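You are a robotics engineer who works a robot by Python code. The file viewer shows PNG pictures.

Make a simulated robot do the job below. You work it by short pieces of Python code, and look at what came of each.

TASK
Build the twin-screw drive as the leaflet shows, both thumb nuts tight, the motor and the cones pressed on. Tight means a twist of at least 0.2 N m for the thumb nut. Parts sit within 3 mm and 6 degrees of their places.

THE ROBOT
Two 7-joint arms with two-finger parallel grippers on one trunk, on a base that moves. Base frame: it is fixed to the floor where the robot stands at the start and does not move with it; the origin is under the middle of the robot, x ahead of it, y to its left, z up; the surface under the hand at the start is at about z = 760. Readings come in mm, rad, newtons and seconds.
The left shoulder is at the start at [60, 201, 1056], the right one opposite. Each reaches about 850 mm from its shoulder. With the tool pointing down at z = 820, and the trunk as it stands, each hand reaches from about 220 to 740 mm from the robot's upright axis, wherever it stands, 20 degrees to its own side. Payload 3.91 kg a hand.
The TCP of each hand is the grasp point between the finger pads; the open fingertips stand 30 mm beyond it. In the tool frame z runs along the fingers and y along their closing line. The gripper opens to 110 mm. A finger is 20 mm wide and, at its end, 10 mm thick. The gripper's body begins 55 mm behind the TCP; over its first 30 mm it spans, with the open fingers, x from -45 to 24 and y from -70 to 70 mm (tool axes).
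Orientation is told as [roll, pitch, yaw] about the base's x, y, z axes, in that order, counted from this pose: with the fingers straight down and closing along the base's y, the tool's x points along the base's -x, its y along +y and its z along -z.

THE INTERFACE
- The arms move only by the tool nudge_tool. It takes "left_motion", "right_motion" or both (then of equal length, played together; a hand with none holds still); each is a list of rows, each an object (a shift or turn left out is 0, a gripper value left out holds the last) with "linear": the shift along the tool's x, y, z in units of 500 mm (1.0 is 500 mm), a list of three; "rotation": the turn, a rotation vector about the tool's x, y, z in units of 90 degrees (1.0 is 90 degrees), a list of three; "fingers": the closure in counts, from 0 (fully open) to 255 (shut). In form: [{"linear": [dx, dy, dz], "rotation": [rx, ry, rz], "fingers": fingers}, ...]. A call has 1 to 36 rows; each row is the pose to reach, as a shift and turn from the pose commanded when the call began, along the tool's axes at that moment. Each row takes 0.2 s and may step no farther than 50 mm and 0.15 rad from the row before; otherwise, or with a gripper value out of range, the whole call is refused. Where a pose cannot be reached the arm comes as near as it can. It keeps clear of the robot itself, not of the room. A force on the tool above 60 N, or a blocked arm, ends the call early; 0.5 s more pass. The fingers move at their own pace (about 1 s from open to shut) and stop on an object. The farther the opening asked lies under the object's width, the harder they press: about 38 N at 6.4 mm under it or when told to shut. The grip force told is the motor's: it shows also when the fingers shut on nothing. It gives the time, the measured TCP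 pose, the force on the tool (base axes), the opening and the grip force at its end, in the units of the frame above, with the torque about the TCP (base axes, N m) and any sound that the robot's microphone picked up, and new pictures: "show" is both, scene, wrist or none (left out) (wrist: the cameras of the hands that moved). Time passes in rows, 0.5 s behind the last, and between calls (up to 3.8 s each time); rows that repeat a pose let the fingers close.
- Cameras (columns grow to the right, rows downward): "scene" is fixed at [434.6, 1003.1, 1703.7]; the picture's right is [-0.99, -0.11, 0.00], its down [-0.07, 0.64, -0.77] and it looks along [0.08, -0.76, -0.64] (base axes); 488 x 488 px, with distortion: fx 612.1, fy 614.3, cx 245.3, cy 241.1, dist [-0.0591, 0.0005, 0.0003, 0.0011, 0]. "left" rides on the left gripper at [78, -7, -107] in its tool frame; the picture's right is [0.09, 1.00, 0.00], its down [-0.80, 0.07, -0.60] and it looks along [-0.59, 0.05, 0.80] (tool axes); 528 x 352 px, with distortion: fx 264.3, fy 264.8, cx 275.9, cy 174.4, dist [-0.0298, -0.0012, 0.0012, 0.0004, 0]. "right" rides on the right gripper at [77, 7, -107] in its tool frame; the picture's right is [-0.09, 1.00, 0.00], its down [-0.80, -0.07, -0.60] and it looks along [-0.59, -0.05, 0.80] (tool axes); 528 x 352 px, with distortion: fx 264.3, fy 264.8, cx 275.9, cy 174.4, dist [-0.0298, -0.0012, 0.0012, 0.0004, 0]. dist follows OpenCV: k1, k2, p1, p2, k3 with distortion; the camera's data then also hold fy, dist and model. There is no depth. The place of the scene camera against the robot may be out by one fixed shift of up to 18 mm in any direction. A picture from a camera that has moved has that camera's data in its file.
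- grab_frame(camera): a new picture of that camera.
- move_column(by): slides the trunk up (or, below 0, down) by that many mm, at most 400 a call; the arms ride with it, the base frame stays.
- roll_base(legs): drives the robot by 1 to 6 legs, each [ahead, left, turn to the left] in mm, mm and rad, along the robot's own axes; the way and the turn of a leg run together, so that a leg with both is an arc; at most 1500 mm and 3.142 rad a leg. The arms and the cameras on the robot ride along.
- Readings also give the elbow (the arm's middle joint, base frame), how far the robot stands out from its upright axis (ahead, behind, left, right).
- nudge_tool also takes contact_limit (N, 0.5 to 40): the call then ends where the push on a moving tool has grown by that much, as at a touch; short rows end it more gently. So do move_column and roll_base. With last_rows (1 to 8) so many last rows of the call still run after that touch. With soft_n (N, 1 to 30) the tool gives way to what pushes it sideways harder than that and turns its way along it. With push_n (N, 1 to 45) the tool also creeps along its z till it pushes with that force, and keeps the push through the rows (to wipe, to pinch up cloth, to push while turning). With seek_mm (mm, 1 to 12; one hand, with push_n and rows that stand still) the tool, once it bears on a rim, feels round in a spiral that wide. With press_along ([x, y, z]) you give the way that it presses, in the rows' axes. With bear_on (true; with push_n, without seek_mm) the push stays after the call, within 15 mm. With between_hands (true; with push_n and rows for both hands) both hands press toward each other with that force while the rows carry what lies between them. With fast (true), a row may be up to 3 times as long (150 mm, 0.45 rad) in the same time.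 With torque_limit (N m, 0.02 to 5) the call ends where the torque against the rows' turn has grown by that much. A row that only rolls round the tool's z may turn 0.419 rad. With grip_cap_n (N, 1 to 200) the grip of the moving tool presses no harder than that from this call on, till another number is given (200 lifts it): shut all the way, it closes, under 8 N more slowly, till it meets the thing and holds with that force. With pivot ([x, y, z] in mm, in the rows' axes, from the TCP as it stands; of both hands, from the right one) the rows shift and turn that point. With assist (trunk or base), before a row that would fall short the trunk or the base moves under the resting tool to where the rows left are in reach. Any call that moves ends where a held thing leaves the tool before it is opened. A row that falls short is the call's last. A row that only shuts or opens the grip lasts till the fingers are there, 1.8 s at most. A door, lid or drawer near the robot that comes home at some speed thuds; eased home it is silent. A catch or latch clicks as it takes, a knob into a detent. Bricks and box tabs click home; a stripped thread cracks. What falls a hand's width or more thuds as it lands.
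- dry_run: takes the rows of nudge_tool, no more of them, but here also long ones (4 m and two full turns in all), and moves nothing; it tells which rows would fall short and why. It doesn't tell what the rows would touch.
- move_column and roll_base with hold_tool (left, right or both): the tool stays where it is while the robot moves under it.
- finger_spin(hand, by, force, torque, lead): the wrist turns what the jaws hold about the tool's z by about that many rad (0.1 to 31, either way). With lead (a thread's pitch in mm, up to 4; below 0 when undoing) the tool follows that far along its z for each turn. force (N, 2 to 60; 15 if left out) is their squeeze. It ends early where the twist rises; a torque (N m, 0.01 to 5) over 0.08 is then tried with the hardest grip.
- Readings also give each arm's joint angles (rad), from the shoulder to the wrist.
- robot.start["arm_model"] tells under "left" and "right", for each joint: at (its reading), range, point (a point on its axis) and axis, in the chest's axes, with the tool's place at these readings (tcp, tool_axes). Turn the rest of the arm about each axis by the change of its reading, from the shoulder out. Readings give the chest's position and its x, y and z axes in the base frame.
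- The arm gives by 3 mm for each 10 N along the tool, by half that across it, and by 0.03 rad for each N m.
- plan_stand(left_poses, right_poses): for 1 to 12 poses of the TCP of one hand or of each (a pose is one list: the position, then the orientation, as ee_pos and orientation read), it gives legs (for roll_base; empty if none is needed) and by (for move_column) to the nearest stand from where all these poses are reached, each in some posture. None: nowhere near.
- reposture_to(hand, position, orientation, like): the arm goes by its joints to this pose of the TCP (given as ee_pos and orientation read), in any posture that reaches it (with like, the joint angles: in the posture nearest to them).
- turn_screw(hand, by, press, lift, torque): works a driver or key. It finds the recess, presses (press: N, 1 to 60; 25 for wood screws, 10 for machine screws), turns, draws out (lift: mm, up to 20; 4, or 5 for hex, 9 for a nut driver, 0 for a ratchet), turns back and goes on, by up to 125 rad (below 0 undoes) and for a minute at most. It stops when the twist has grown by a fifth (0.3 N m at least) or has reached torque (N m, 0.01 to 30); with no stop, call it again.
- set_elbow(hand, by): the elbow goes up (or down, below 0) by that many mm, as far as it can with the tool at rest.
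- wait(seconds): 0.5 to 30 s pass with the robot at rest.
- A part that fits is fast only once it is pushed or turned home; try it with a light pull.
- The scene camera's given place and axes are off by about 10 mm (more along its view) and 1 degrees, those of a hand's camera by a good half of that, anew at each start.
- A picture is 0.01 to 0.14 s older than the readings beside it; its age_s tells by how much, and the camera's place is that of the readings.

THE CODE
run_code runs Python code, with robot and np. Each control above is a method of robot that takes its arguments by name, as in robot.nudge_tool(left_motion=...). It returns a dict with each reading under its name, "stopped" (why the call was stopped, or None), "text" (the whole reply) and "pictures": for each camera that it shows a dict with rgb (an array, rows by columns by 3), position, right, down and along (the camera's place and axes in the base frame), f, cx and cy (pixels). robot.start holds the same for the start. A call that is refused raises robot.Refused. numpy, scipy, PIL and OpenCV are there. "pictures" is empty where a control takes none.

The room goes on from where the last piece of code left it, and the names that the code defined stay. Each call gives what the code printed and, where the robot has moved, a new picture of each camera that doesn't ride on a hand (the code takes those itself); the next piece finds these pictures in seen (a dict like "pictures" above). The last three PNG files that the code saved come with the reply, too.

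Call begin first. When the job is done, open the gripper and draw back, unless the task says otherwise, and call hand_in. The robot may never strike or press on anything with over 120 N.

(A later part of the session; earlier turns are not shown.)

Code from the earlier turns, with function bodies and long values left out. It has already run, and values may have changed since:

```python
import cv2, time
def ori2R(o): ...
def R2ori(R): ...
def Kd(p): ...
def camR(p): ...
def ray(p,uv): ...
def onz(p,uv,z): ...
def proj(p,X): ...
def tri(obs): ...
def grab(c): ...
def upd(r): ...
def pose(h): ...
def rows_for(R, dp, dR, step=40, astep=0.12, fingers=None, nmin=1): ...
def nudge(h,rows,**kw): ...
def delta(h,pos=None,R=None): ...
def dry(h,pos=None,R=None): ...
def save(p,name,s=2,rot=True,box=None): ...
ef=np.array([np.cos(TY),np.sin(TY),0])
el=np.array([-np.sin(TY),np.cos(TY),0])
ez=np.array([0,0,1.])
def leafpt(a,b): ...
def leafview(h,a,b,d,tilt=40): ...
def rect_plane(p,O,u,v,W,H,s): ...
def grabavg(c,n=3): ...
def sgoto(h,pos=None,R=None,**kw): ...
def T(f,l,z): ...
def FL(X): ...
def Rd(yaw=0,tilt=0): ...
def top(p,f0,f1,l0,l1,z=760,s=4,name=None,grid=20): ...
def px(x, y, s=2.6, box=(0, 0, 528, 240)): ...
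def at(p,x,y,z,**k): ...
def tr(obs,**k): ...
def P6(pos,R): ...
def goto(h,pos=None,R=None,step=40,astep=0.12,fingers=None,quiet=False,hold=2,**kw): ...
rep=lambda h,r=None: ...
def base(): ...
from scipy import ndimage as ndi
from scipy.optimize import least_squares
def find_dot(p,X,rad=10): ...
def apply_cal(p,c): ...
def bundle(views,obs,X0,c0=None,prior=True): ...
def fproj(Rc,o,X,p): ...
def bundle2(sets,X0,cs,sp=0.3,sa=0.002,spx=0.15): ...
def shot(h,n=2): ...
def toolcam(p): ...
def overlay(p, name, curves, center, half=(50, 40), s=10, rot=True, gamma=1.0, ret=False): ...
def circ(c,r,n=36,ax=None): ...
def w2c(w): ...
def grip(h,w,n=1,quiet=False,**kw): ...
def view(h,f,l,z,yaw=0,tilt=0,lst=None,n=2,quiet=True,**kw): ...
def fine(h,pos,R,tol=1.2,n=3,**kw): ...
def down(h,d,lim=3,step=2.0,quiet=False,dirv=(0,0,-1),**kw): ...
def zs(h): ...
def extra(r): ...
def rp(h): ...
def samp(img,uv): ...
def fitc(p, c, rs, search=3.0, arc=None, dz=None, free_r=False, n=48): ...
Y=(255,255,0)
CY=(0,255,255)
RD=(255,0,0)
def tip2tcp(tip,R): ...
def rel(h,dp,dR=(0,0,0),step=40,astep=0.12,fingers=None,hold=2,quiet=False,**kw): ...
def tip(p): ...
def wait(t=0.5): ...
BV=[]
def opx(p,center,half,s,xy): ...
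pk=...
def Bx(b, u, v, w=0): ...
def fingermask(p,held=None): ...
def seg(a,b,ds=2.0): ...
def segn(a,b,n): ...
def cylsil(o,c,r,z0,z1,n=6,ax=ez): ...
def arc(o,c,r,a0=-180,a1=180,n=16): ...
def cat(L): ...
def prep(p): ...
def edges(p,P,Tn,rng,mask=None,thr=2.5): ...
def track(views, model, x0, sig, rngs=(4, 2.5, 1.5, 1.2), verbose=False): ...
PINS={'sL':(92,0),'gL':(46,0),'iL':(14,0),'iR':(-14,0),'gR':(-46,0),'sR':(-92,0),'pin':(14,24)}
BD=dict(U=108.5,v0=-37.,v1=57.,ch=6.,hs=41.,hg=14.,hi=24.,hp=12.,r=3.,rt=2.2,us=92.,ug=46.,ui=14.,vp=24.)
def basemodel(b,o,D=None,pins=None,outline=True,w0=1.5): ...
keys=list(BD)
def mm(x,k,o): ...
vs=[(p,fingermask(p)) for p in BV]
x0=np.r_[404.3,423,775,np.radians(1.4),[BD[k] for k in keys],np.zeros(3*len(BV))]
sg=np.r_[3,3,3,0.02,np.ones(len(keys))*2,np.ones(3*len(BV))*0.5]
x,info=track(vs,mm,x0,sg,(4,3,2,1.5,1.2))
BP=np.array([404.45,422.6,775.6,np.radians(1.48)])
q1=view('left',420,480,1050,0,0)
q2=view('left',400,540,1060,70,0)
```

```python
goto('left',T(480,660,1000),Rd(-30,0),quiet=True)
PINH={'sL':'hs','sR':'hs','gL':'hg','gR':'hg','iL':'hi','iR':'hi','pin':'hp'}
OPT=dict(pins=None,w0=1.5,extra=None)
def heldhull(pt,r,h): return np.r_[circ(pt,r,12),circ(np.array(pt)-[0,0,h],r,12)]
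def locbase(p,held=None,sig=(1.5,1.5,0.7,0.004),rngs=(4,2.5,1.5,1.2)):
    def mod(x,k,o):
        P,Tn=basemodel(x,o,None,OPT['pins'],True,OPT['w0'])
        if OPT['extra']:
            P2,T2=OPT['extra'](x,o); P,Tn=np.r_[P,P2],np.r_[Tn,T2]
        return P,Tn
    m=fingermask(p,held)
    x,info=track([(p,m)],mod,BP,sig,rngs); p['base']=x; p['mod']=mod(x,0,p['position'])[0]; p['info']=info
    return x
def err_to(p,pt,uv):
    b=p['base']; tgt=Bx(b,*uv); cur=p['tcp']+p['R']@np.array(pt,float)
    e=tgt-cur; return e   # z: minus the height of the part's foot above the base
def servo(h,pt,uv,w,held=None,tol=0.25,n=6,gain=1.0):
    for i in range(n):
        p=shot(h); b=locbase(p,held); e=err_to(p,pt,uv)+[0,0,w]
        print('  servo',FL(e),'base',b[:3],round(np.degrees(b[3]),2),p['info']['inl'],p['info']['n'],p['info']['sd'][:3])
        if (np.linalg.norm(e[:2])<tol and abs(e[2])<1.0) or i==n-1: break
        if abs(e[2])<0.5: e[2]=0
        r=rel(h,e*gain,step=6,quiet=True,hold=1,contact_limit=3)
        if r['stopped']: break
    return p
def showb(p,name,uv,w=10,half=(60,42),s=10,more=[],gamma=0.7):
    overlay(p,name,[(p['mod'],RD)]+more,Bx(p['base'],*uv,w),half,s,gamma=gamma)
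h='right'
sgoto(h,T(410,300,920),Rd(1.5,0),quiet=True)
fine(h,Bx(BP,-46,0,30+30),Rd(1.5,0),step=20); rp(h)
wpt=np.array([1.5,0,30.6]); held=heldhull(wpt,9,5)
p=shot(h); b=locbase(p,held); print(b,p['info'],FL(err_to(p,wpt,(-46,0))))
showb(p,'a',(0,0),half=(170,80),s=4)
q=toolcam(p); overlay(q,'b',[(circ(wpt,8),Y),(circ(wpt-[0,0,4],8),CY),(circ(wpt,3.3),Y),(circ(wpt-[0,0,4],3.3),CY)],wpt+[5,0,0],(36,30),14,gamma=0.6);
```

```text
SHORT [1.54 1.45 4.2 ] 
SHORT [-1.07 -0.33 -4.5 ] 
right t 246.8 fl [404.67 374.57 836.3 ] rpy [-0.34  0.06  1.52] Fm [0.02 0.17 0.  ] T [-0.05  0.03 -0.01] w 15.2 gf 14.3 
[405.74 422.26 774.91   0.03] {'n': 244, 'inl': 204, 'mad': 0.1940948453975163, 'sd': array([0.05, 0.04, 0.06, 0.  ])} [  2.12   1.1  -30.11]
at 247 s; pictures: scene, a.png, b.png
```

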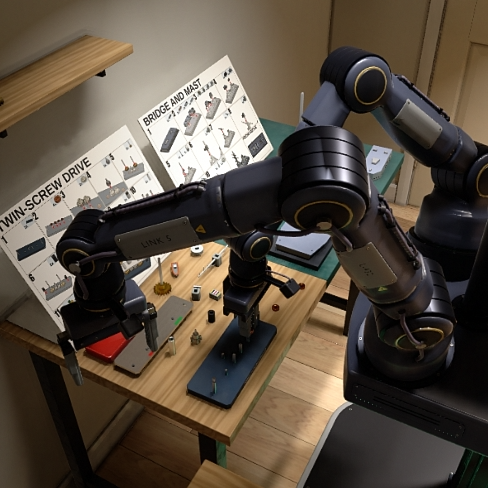

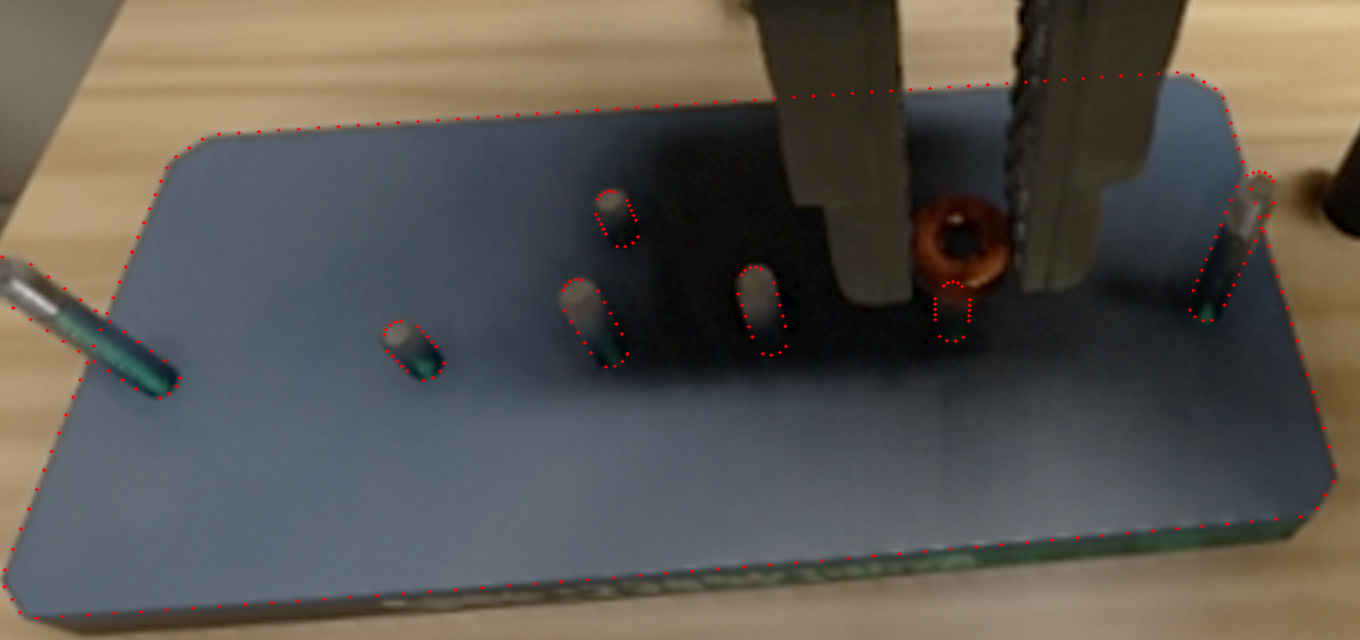

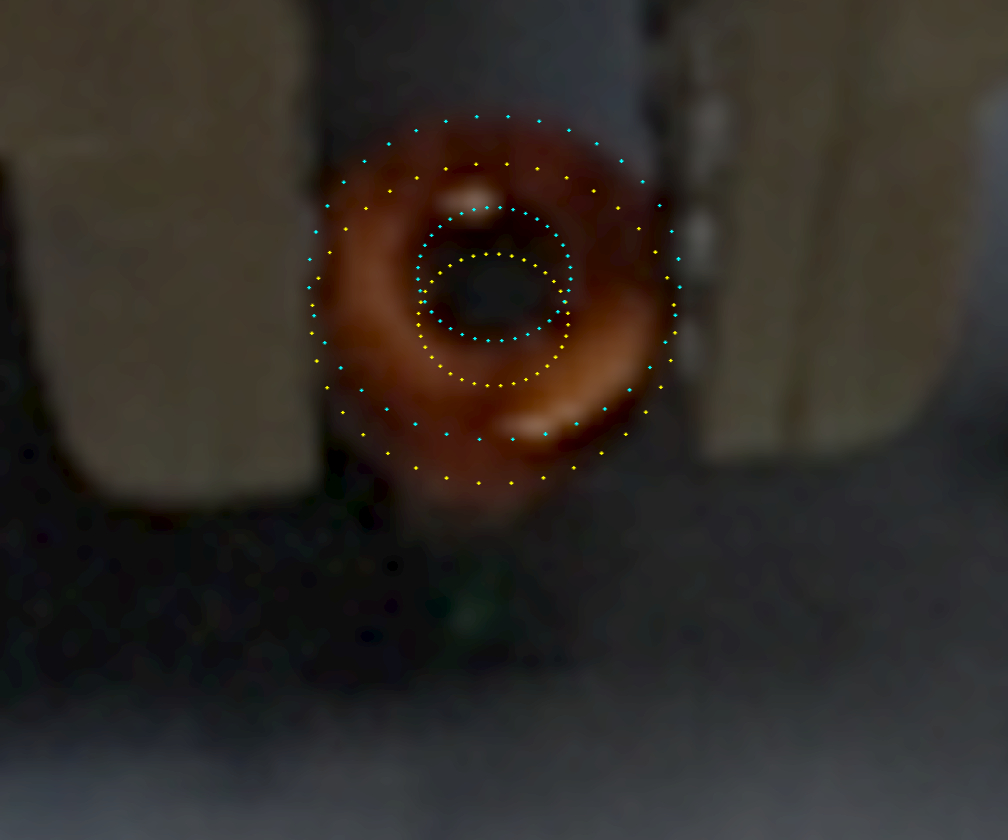

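```python
wpt=np.array([1.3,0,30.6])
p=servo(h,wpt,(-46,0),15.5,held)
showb(p,'a',(-46,0))
r=down(h,7,2.5,0.7)
p=shot(h); locbase(p,held); print(FL(err_to(p,wpt,(-46,0)))); showb(p,'b',(-46,0))
```

```text
servo [  1.92   1.09 -14.61] base [405.74 422.25 774.91] 1.5 203 244 [0.05 0.04 0.06]
  servo [1.26 0.52 1.16] base [404.01 421.9  775.44] 1.47 189 225 [0.04 0.04 0.06]
  servo [-0.87  0.2  -0.04] base [406.2  422.98 774.48] 1.46 193 230 [0.04 0.04 0.06]
  servo [ 0.83 -0.85 -0.27] base [404.32 421.99 775.09] 1.54 200 236 [0.04 0.04 0.06]
  servo [ 0.23 -0.17 -0.43] base [404.69 422.98 775.62] 1.51 196 235 [0.04 0.04 0.06]
  servo [-0.33  0.32  0.27] base [405.4  421.34 775.04] 1.4 191 233 [0.04 0.04 0.06]
right t 252.6 fl [407.93 376.11 820.1 ] rpy [-0.34  0.06  1.52] F [-1.01  0.88  0.1 ] T [0.02 0.01 0.01] w 15.2 gf 14.3 stopped in row 8 (right hand): the force on the tool changed by as much as was asked; the commanded pose now lies on the row's line, as far along as the tool got
[ -0.74  -0.43 -13.06]
at 253 s; pictures: scene, a.png, b.png
```

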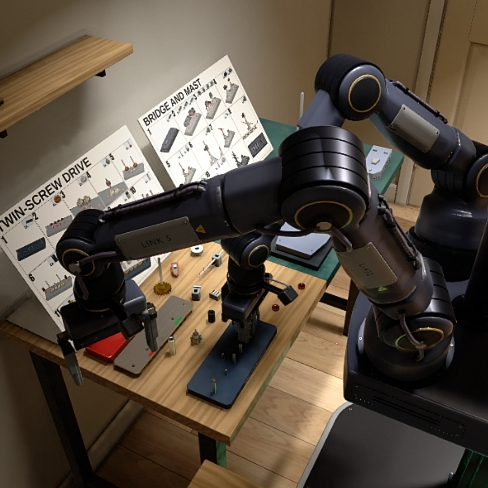

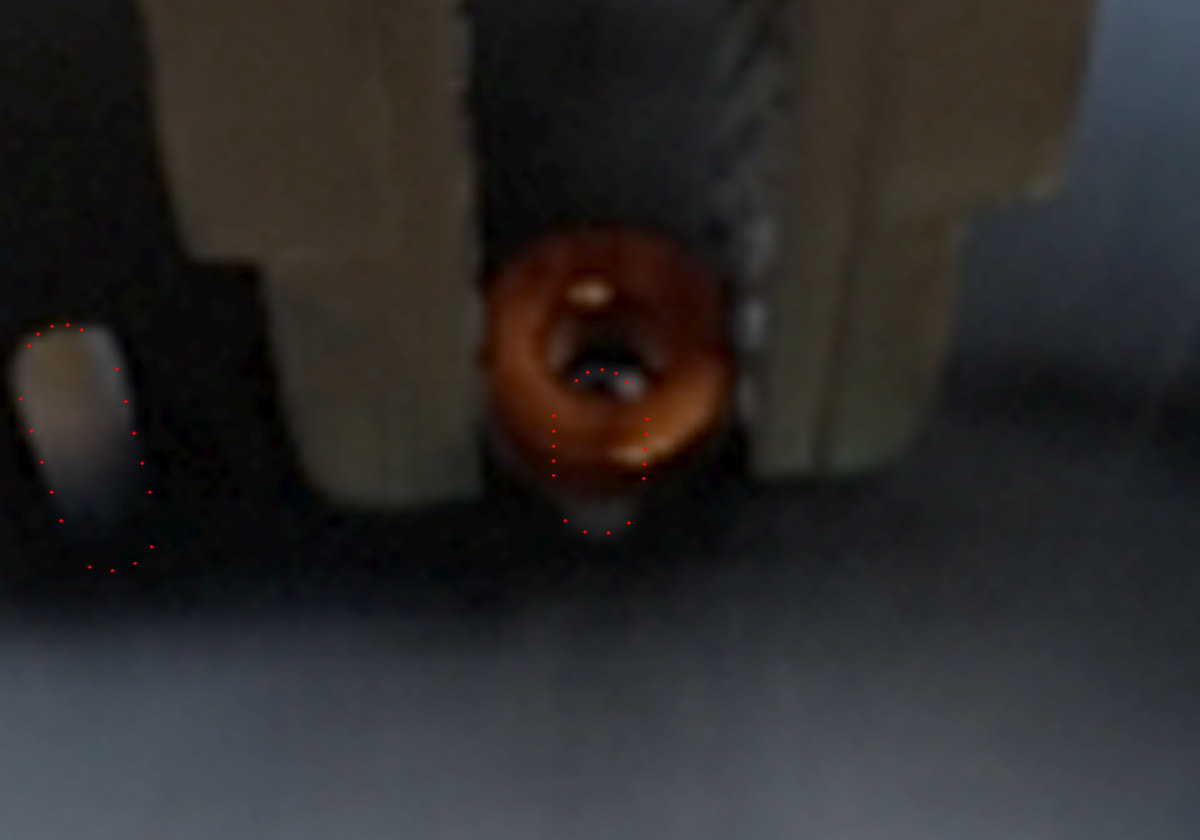

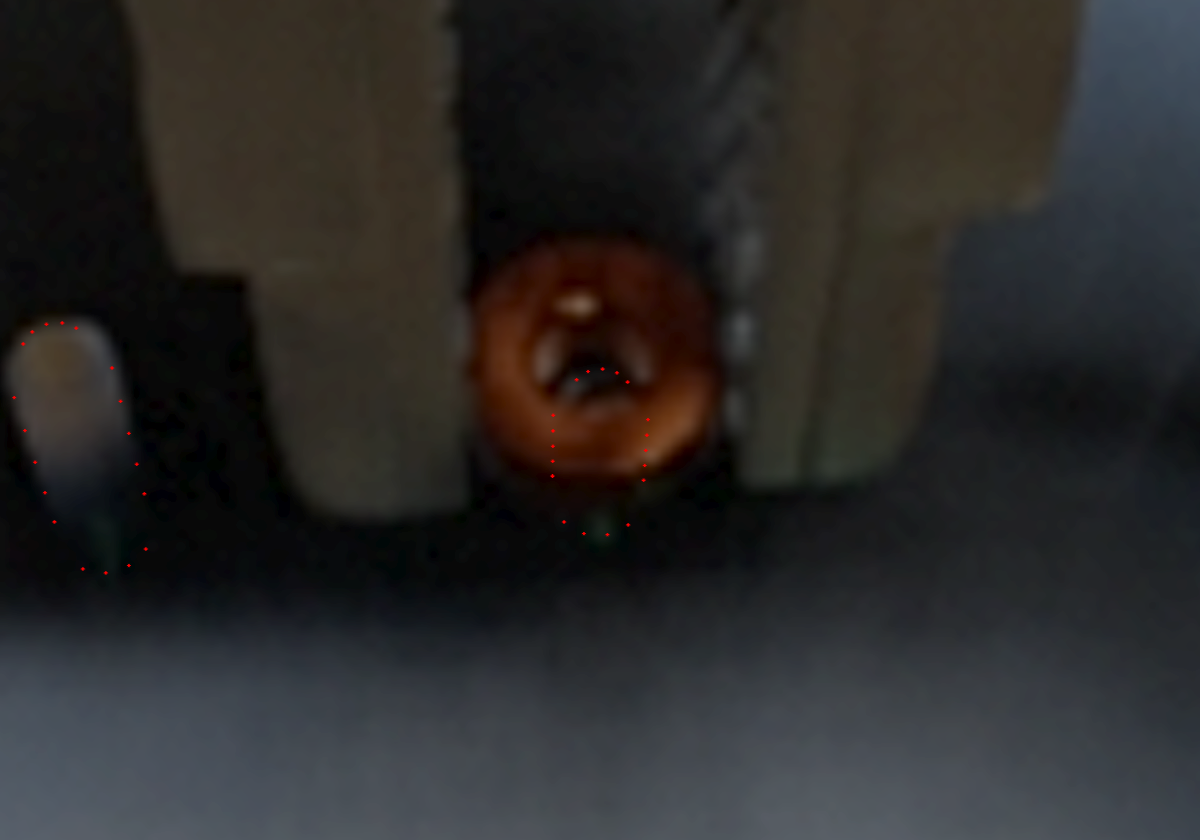

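```python
def meas(h,pt,uv,held,n=1):
    p=shot(h,n); locbase(p,held,rngs=(3,1.5,1.2)); return -FL(err_to(p,pt,uv)),p
rel(h,[0,0,6],quiet=True)
prev,_=meas(h,wpt,(-46,0),held); print(prev)
for d in [(0,0,0),(0,0,0),(0.5,0,0),(0.5,0,0),(0.5,0,0),(-0.5,0,0),(-0.5,0,0),(-0.5,0,0),(0,0.5,0),(0,0.5,0),(0,-0.5,0),(0,-0.5,0),(0,0,-1),(0,0,-1),(0,0,2)]:
    r=rel(h,T(*d),quiet=True,hold=1)
    cur,p=meas(h,wpt,(-46,0),held); print(d,cur-prev,'pos',cur,'read',FL(pose(h)[0]),np.array(r[h+'_joint angles'])*1000,r['trunk travel left (down, up)']); prev=cur
```

```text
[ 0.94  0.55 19.03]
(0, 0, 0) [ 0.07  0.01 -0.01] pos [ 1.01  0.55 19.02] read [407.09 376.85 826.3 ] [-885. 1164.  -59. 1534. -269.  735. 1058.] [-500.0, 90.0]
(0, 0, 0) [0.   0.   0.01] pos [ 1.01  0.55 19.02] read [407.09 376.85 826.3 ] [-885. 1164.  -59. 1534. -269.  735. 1058.] [-500.0, 90.0]
(0.5, 0, 0) [-0.01  0.01 -0.01] pos [ 1.01  0.56 19.02] read [407.09 376.85 826.3 ] [-885. 1164.  -59. 1534. -269.  735. 1058.] [-500.0, 90.0]
(0.5, 0, 0) [ 1.28 -0.07  0.28] pos [ 2.29  0.49 19.3 ] read [409.2  376.96 824.9 ] [-883. 1164.  -59. 1531. -269.  737. 1054.] [-500.0, 90.0]
(0.5, 0, 0) [ 0.   -0.03 -0.16] pos [ 2.29  0.46 19.14] read [409.17 377.05 824.8 ] [-883. 1164.  -59. 1531. -269.  737. 1054.] [-500.0, 90.0]
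(-0.5, 0, 0) [-0.03 -0.    0.03] pos [ 2.26  0.46 19.18] read [409.17 377.05 824.8 ] [-883. 1164.  -59. 1531. -269.  737. 1054.] [-500.0, 90.0]
(-0.5, 0, 0) [-0.99 -0.01  0.33] pos [ 1.27  0.45 19.5 ] read [408.64 377.27 825.3 ] [-885. 1162.  -59. 1534. -267.  735. 1056.] [-500.0, 90.0]
(-0.5, 0, 0) [ 0.09 -0.06 -0.01] pos [ 1.36  0.39 19.49] read [408.78 377.21 825.3 ] [-885. 1162.  -59. 1532. -267.  735. 1056.] [-500.0, 90.0]
(0, 0.5, 0) [-0.92 -0.14  0.11] pos [ 0.44  0.25 19.61] read [407.47 375.92 825.4 ] [-887. 1161.  -59. 1536. -267.  733. 1058.] [-500.0, 90.0]
(0, 0.5, 0) [-0.55  1.33  0.51] pos [-0.11  1.58 20.12] read [405.71 377.04 825.5 ] [-888. 1162.  -59. 1534. -267.  737. 1059.] [-500.0, 90.0]
(0, -0.5, 0) [-0.68 -0.82 -0.97] pos [-0.79  0.76 19.15] read [406.57 375.99 824.4 ] [-888. 1162.  -59. 1538. -267.  731. 1059.] [-500.0, 90.0]
(0, -0.5, 0) [ 0.69 -0.74  0.2 ] pos [-0.1   0.02 19.35] read [406.57 376.53 825.9 ] [-887. 1161.  -59. 1538. -267.  731. 1058.] [-500.0, 90.0]
(0, 0, -1) [ 0.09  0.26 -0.61] pos [-0.01  0.28 18.74] read [406.23 377.36 825.7 ] [-887. 1162.  -61. 1538. -267.  731. 1059.] [-500.0, 90.0]
(0, 0, -1) [-0.13  0.51 -1.74] pos [-0.14  0.79 17.  ] read [407.24 376.48 822.1 ] [-887. 1168.  -61. 1536. -267.  728. 1059.] [-500.0, 90.0]
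(0, 0, 2) [-0.01  0.22  2.17] pos [-0.15  1.01 19.17] read [406.52 376.4  824.4 ] [-888. 1162.  -59. 1534. -267.  733. 1059.] [-500.0, 90.0]
at 261 s; pictures: scene
```

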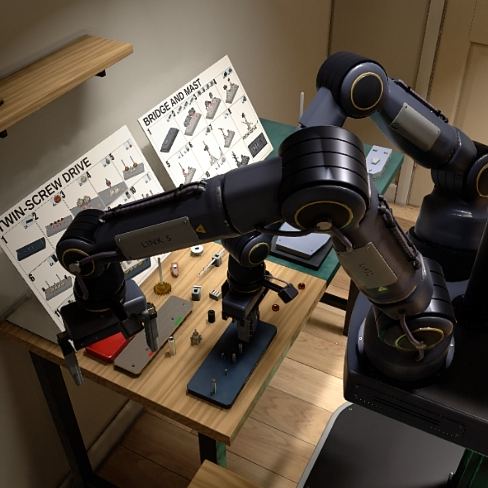

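```python
def servo(h,pt,uv,w,held=None,tol=0.45,n=10,gain=0.7,verbose=False):
    for i in range(n):
        p=shot(h,1); b=locbase(p,held); e=err_to(p,pt,uv)+[0,0,w]
        if verbose: print('  servo',FL(e))
        if (np.linalg.norm(e[:2])<tol and abs(e[2])<1.0) or i==n-1: break
        if abs(e[2])<0.6: e[2]=0
        g=np.where(np.abs(e)>2.5,1,gain)
        r=rel(h,e*g,step=6,quiet=True,hold=1,contact_limit=3)
        if r['stopped']: break
    print('  servo',i,FL(e),'base',b[:3],round(np.degrees(b[3]),2),p['info']['inl'],p['info']['n'])
    return p
p=servo(h,wpt,(-46,0),15,held)
r=down(h,8,7,0.8)
cur,p=meas(h,wpt,(-46,0),held,2); print(cur); showb(p,'b',(-46,0))
```

```text
servo 5 [ 0.    0.07 -0.13] base [404.6  422.86 775.32] 1.54 195 232
right t 266.5 fl [407.41 376.33 811.7 ] rpy [-0.4  -0.17  1.57] F [3.22 1.64 1.  ] T [ 0.04 -0.06  0.  ] w 15.2 gf 13.7 
[-0.27 -0.46  5.62]
at 267 s; pictures: scene, b.png
```

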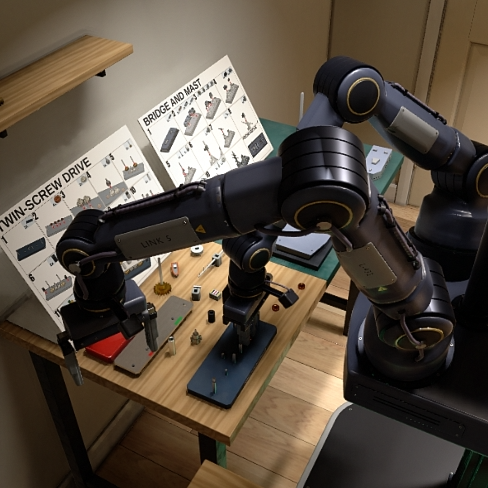

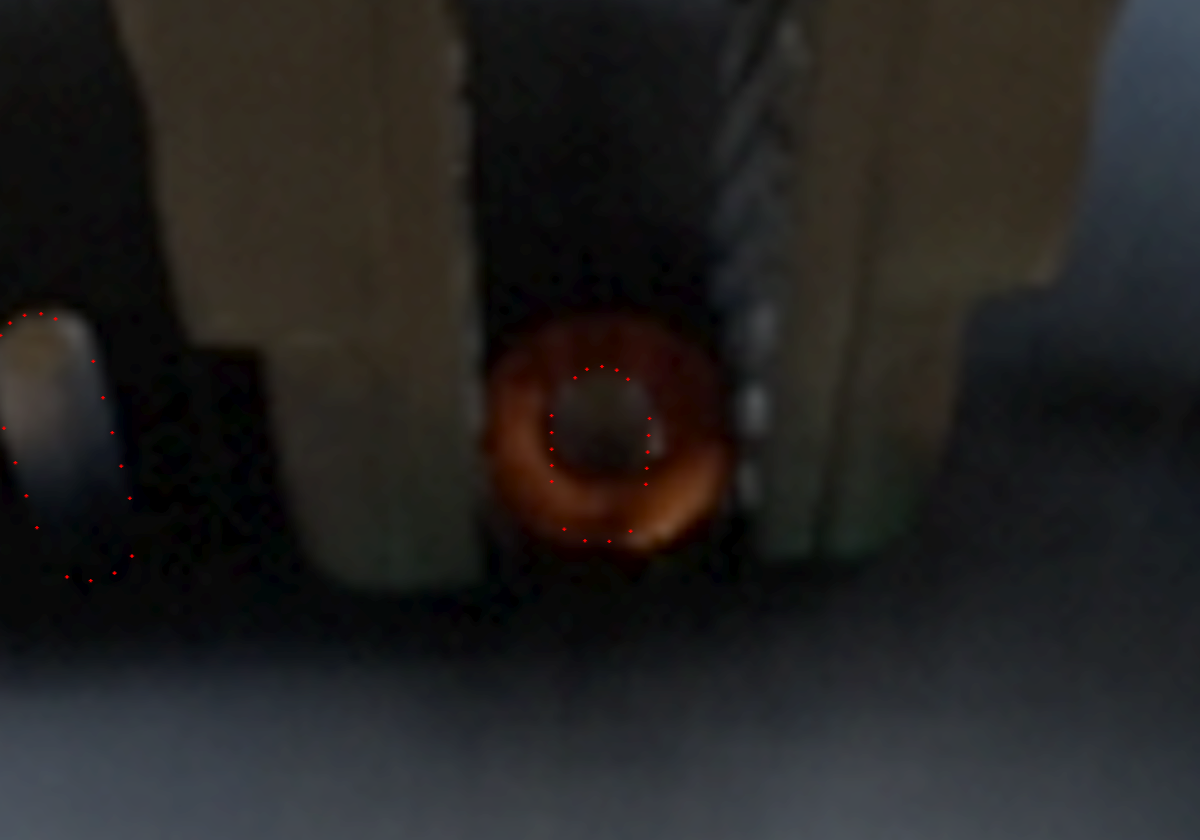

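```python
rel(h,T(0.4,0.3,0),quiet=True)
r=down(h,9,6,0.8)
cur,p=meas(h,wpt,(-46,0),held,2); print(cur)
grip(h,24); rel(h,[0,0,45],step=8,quiet=True)
p=shot(h); b=locbase(p); print(b); c0=Bx(b,-46,0)
showb(p,'b',(-46,0),more=[(circ(c0,8),Y),(circ(c0+4*ez,8),CY)],half=(45,32),s=13)
```

```text
right t 270.1 fl [406.5  376.18 808.  ] rpy [-0.46 -0.06  1.52] F [ 0.61 -0.18  0.7 ] T [-0.02 -0.03 -0.03] w 15.2 gf 14.3 stopped in row 12 (right hand): the force on the tool changed by as much as was asked; the commanded pose now lies on the row's line, as far along as the tool got
[-0.16  0.09  1.32]
right t 270.9 fl [406.12 376.56 808.3 ] rpy [-0.29 -0.46  1.69] Fm [ 0.19 -0.45 -0.42] T [-0.01  0.01 -0.01] w 24.1 gf 0.0 
[405.25 422.01 774.89   0.03]
at 273 s; pictures: scene, b.png
```

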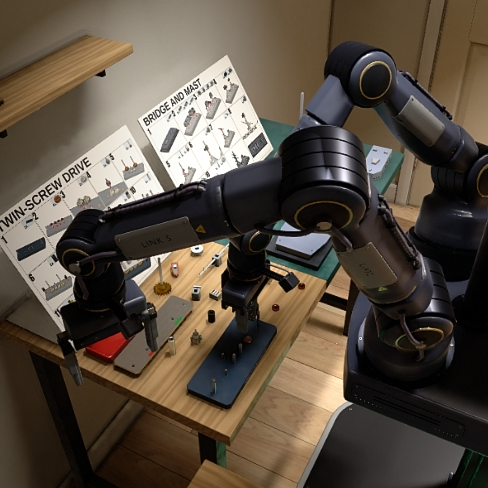

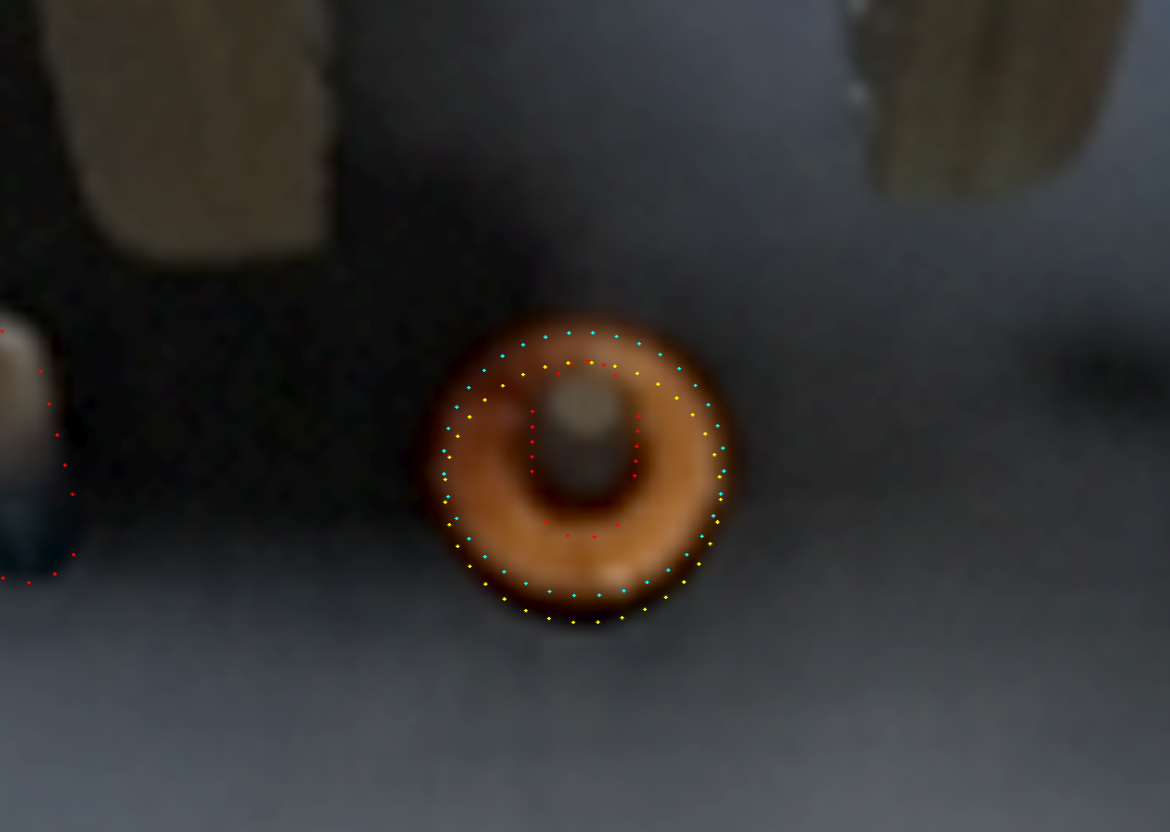

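```python
PARTS={'washer':dict(arcs=[(8.2,4.2,-90,90,14),(8.2,0.8,90,270,14),(3.4,4.4,110,250,5),(3.4,0.6,-60,60,4)],cyl=[],h=5,r=8.3)}
def partmodel(name,c,o):
    D=PARTS[name]; L=[arc(o,c+ez*z,r,a0,a1,n) for r,z,a0,a1,n in D['arcs']]
    for r,z0,z1,n in D['cyl']: L+=cylsil(o,c,r,z0,z1,n)
    return cat(L)
def locpart(p,name,c,search=4,mask=None,show=None,half=(30,22),s=14,ret=False):
    c=np.array(c,float); o=p['position']; Rc=camR(p); img=prep(p)
    P,Tn=partmodel(name,c,o); uv=fproj(Rc,o,P,p); t=fproj(Rc,o,P+Tn*0.2,p)-uv; t/=np.linalg.norm(t,axis=1,keepdims=True); n=np.stack([-t[:,1],t[:,0]],1)
    g=np.arange(-search,search+0.01,0.4); off=np.array([[x,y,0] for x in g for y in g])
    U=fproj(Rc,o,P[None]+off[:,None],p)
    sc=np.sqrt(np.linalg.norm(samp(img,U+0.6*n)-samp(img,U-0.6*n),axis=-1)+1)
    if mask is not None:
        ii=np.clip(np.round(uv).astype(int),0,[527,351]); sc=sc[:,mask[ii[:,1],ii[:,0]]==0]
    c=c+off[sc.sum(1).argmax()]
    x,info=track([(p,mask)],lambda x,k,o: partmodel(name,np.r_[x,c[2]],o),c[:2],[1,1],(1.5,1.2))
    c=np.r_[x,c[2]]
    if show: overlay(p,show,[(partmodel(name,c,o)[0],CY)],c+ez*PARTS[name]['h']/2,half,s,gamma=0.7)
    print('  ',name,FL(c),info['inl'],'/',info['n'])
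    return c
def safe_to(h,pos,R,zsafe=900,**kw):
    p0,Rc=pose(h); z=max(zsafe,pos[2])
    if p0[2]<z-5: goto(h,[p0[0],p0[1],z],None,step=30,hold=0,quiet=True)
    r=sgoto(h,[pos[0],pos[1],z],R,quiet=True,hold=1,**kw)
    if r is None: raise RuntimeError('reach')
    fine(h,np.array(pos,float),R,step=25,n=2)
def goto(h,pos=None,R=None,step=40,astep=0.12,fingers=None,quiet=False,hold=2,**kw):
    for k in range(4):
        Rc,dp,dR=delta(h,pos,R)
        rows=rows_for(Rc,dp,dR,step,astep,fingers); rows+=[rows[-1]]*hold
        r=nudge(h,rows[:36],**kw)
        if len(rows)<=36 or r['stopped']: break
    if not quiet or r['stopped']: rp(h)
    if pos is not None and hold>0 and np.linalg.norm(pose(h)[0]-pos)>9 and not r['stopped']: print('SHORT',pose(h)[0]-pos, extra(r))
    return r
R45=Rd(45,0)
safe_to(h,T(402,261,830),R45,880,fingers=w2c(32))
p=shot(h); c=locpart(p,'washer',T(402,261,760),6,show='a'); save(p,'b',2)
```

```text
washer [401.25 256.27 760.  ] 29 / 32
at 276 s; pictures: scene, a.png, b.png
```

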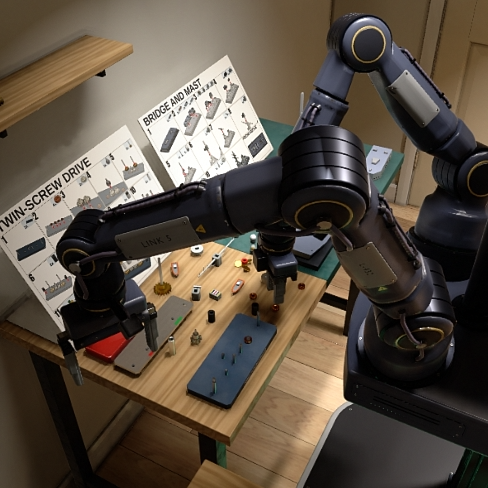

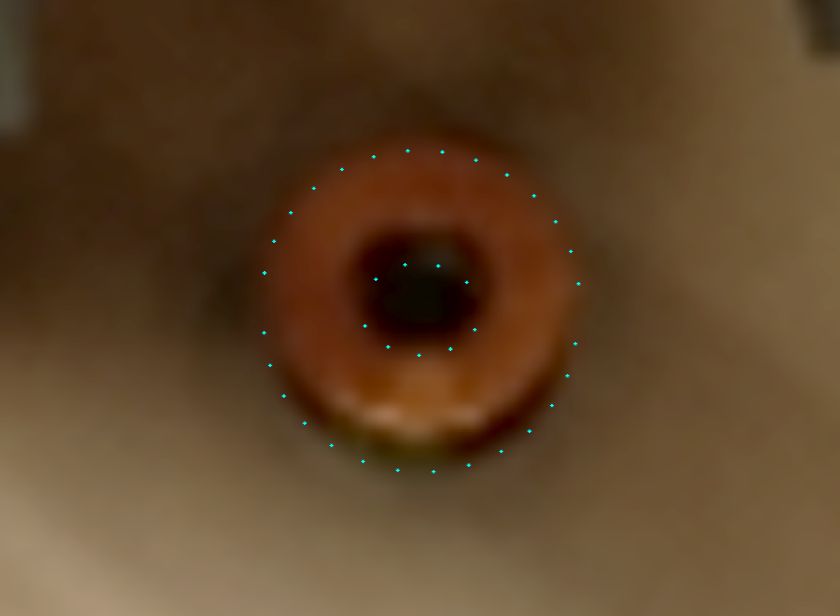

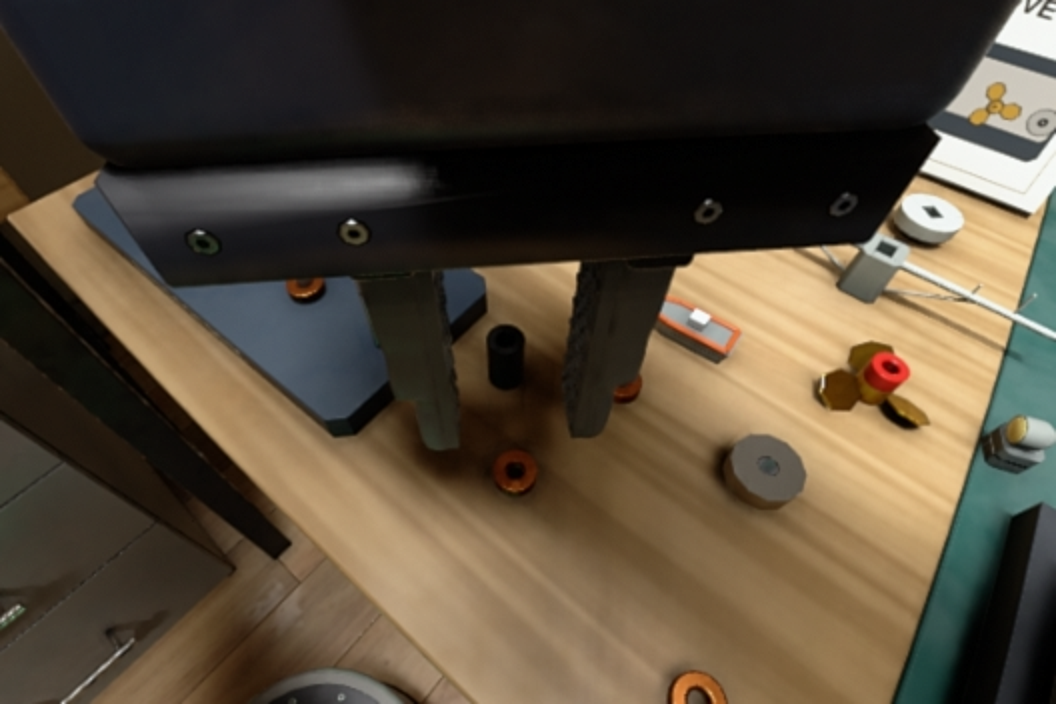

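```python
def pick(h,name,c,tipz=None,cap=15,hover=None,lift=25,show='a',xoff=0):
    c=np.array(c,float); D=PARTS[name]
    hz=hover if hover is not None else (tipz or 760)+8
    p=shot(h,1); off=p['R']@np.array([xoff,0,0.]); off[2]=0
    dp=np.r_[c[:2],tip(p)[2]]-off-tip(p)
    if np.linalg.norm(dp)>3: rel(h,dp,step=8,quiet=True); p=shot(h,1)
    r=rel(h,np.r_[c[:2],hz]-off-tip(p),step=5,quiet=True,contact_limit=3)
    if r['stopped']: raise RuntimeError('touch')
    for i in range(3):
        p=shot(h,2); c=locpart(p,name,c,1.6,mask=fingermask(p),show=show); e=np.r_[c[:2],0]-off-tip(p)*[1,1,0]
        if np.linalg.norm(e)<0.7 or i==2: break
        rel(h,e*0.8,quiet=True,hold=1)
    print('   off',FL(e))
    if tipz is None:
        r=down(h,hz-760+4,2.5,1.0,quiet=True); rel(h,[0,0,0.3],quiet=True)
    else:
        r=rel(h,[0,0,tipz-tip(p)[2]],step=2,quiet=True,contact_limit=3)
        if r['stopped']: raise RuntimeError('touch')
    p0=shot(h,1)
    grip(h,0,grip_cap_n=cap)
    p1=shot(h,2); print('   tip z',tip(p0)[2],tip(p1)[2],pose(h)[0][2]-30)
    rel(h,[0,0,lift],step=6)
    return np.mean([tip(p1)[2],pose(h)[0][2]-30-lift,tip(p0)[2]])
def inhand(h,name,zb,x0=0,y0=0,show='b',search=2.4,p=None,**k):
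    p=p or shot(h,3); c=p['tcp']+p['R']@np.array([x0,y0,zb]); c=locpart(p,name,c,search,show=show,**k)
    pt=p['R'].T@(c-p['tcp']); print('   in hand',pt); return pt
z=pick(h,'washer',c)
wpt=inhand(h,'washer',30.8)
```

```text
washer [401.66 258.12 760.  ] 27 / 31
   off [ 0.07 -0.68  0.  ]
right t 283.1 fl [402.04 259.01 790.2 ] rpy [-0.06  0.   44.89] Fm [-0.15  0.03  0.25] T [ 0.02  0.01 -0.02] w 15.1 gf 12.7 
   tip z 760.5738108825424 760.9105733055344 760.2
right t 284.6 fl [399.21 256.67 815.4 ] rpy [-0.06  0.   44.89] Fm [-0.13  0.08 -0.02] T [ 0.01 -0.02 -0.02] w 15.1 gf 12.0 
   washer [400.29 258.39 785.2 ] 22 / 26
   in hand [ 1.6   0.31 30.8 ]
at 285 s; pictures: scene, a.png, b.png
```

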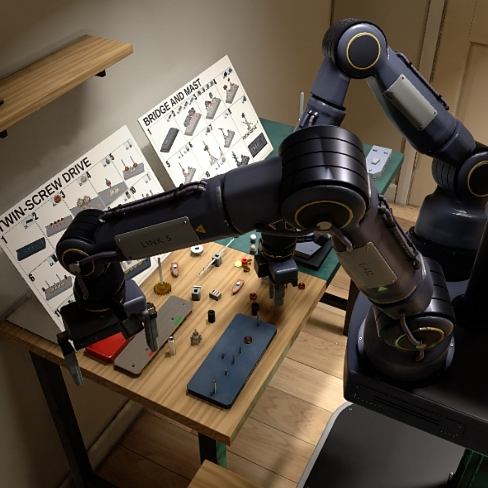

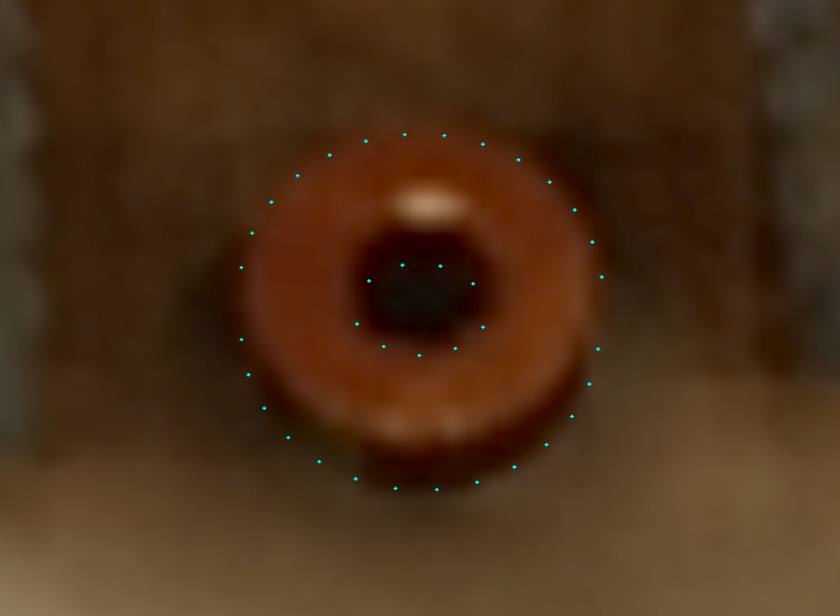

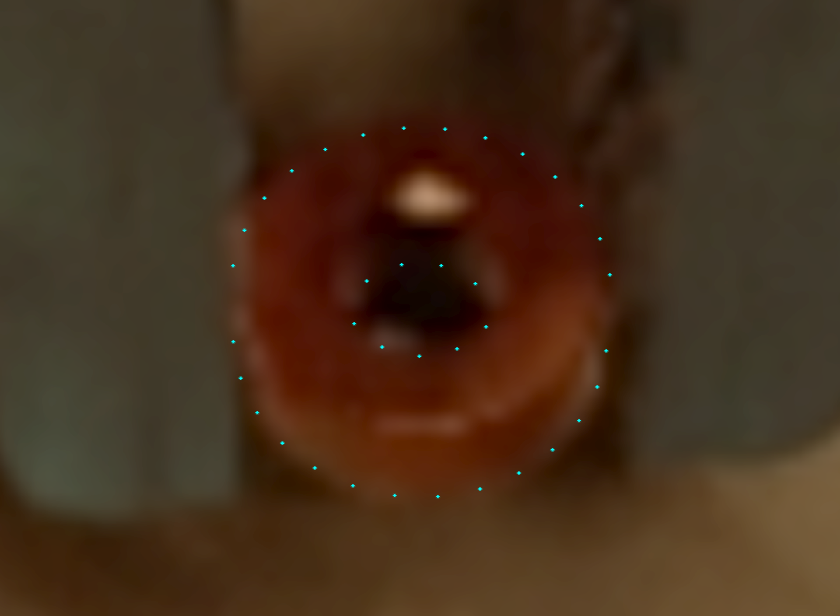

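```python
def lower(h,pt,uv,held,w_end,lim=7,chunk=9,step=0.9,verbose=True):
    # go down in chunks, steering back to the pin's axis and easing side force
    for i in range(12):
        cur,p=meas(h,pt,uv,held)
        d=min(chunk,cur[2]-w_end+3)
        r=down(h,d,lim,step,quiet=True)
        cur,p=meas(h,pt,uv,held); F=FL(r[h+'_contact_force'])
        if verbose: print('   at',cur,'F',F,'STOP' if r['stopped'] else '')
        if r['stopped']: return cur,p
        if np.linalg.norm(F[:2])>2.0: rel(h,T(*(F[:2]*0.15),0),quiet=True,hold=1)
    return cur,p
def place(h,pt,key,R,wtop,w_end,held,lim=7,zsafe=900,hover=10):
    uv=PINS[key]; tcp=Bx(BP,*uv,wtop+hover)-R@pt
    safe_to(h,tcp,R,zsafe)
    p=servo(h,pt,uv,wtop+2,held)
    return lower(h,pt,uv,held,w_end,lim)
wpt=np.array([1.4,0.1,31.0]); held=heldhull(wpt,9,5)
cur,p=place(h,wpt,'iR',R45,23.1,0,held,zsafe=880)
showb(p,'a',PINS['iR'])
```

```text
servo 7 [-0.27  0.21 -0.14] base [404.92 422.24 775.3 ] 1.48 107 155
   at [-0.79 -0.22 16.75] F [-0.65  2.11  1.1 ] 
   at [ 0.26 -0.45  7.33] F [-1.64  1.38  0.1 ] 
   at [-0.8   0.54  1.8 ] F [-0.04 -1.75 -0.4 ] STOP
at 302 s; pictures: scene, a.png
```

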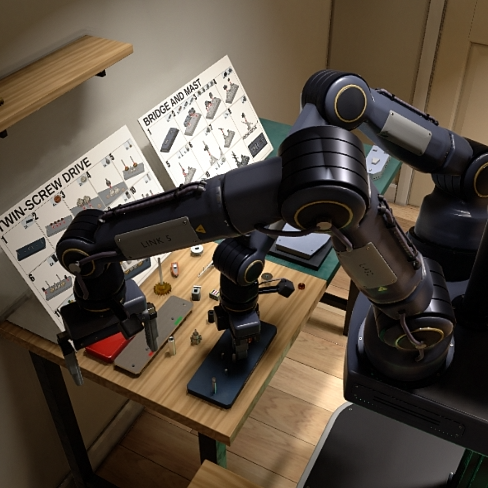

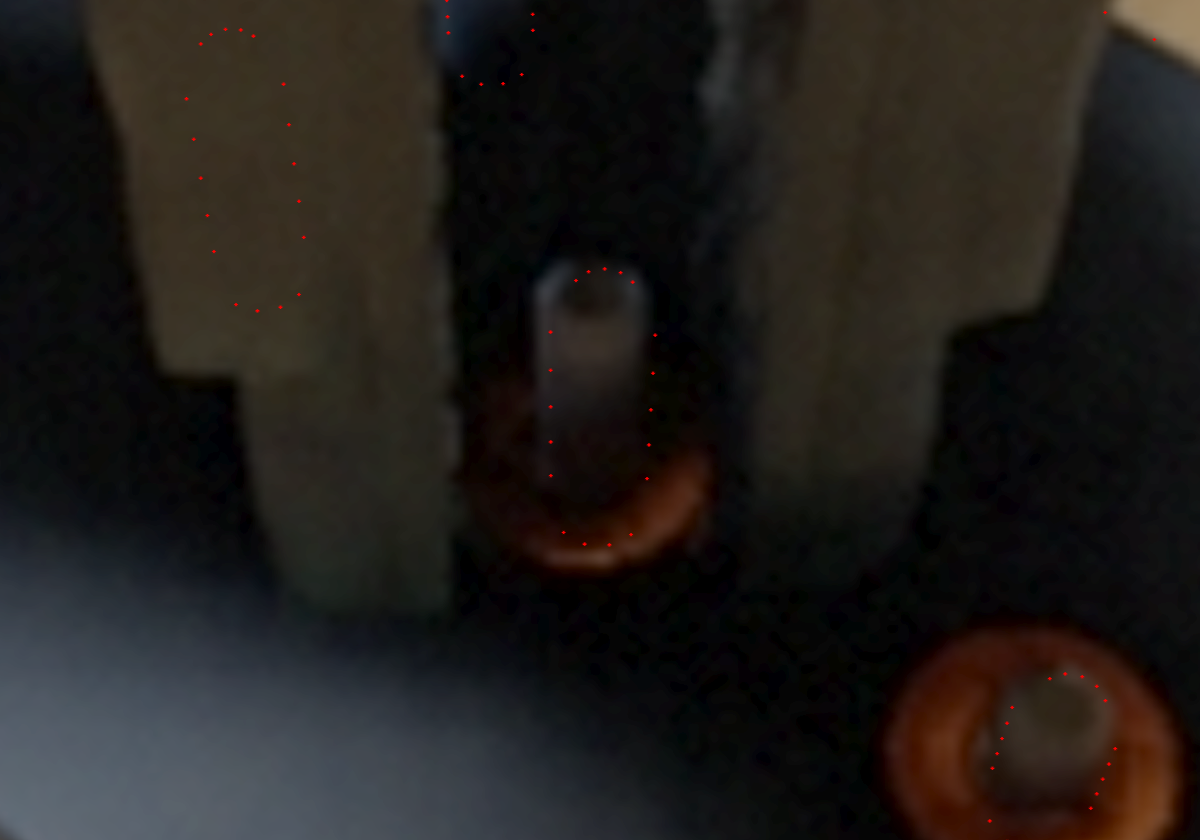

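```python
grip(h,22,quiet=True); rel(h,[0,0,50],step=8,quiet=True)
p=shot(h); b=locbase(p); print(b,p['info']); showb(p,'c',(0,0),half=(150,100),s=4.5)
safe_to(h,T(459,249,830),R45,880,fingers=w2c(32))
p=shot(h); c=locpart(p,'washer',T(459,249,760),6,show='a')
```

```text
[404.67 423.   776.49   0.02] {'n': 197, 'inl': 144, 'mad': 0.24642118265626184, 'sd': array([0.07, 0.05, 0.1 , 0.  ])}
   washer [459.16 248.35 760.  ] 32 / 32
at 309 s; pictures: scene, c.png, a.png
```

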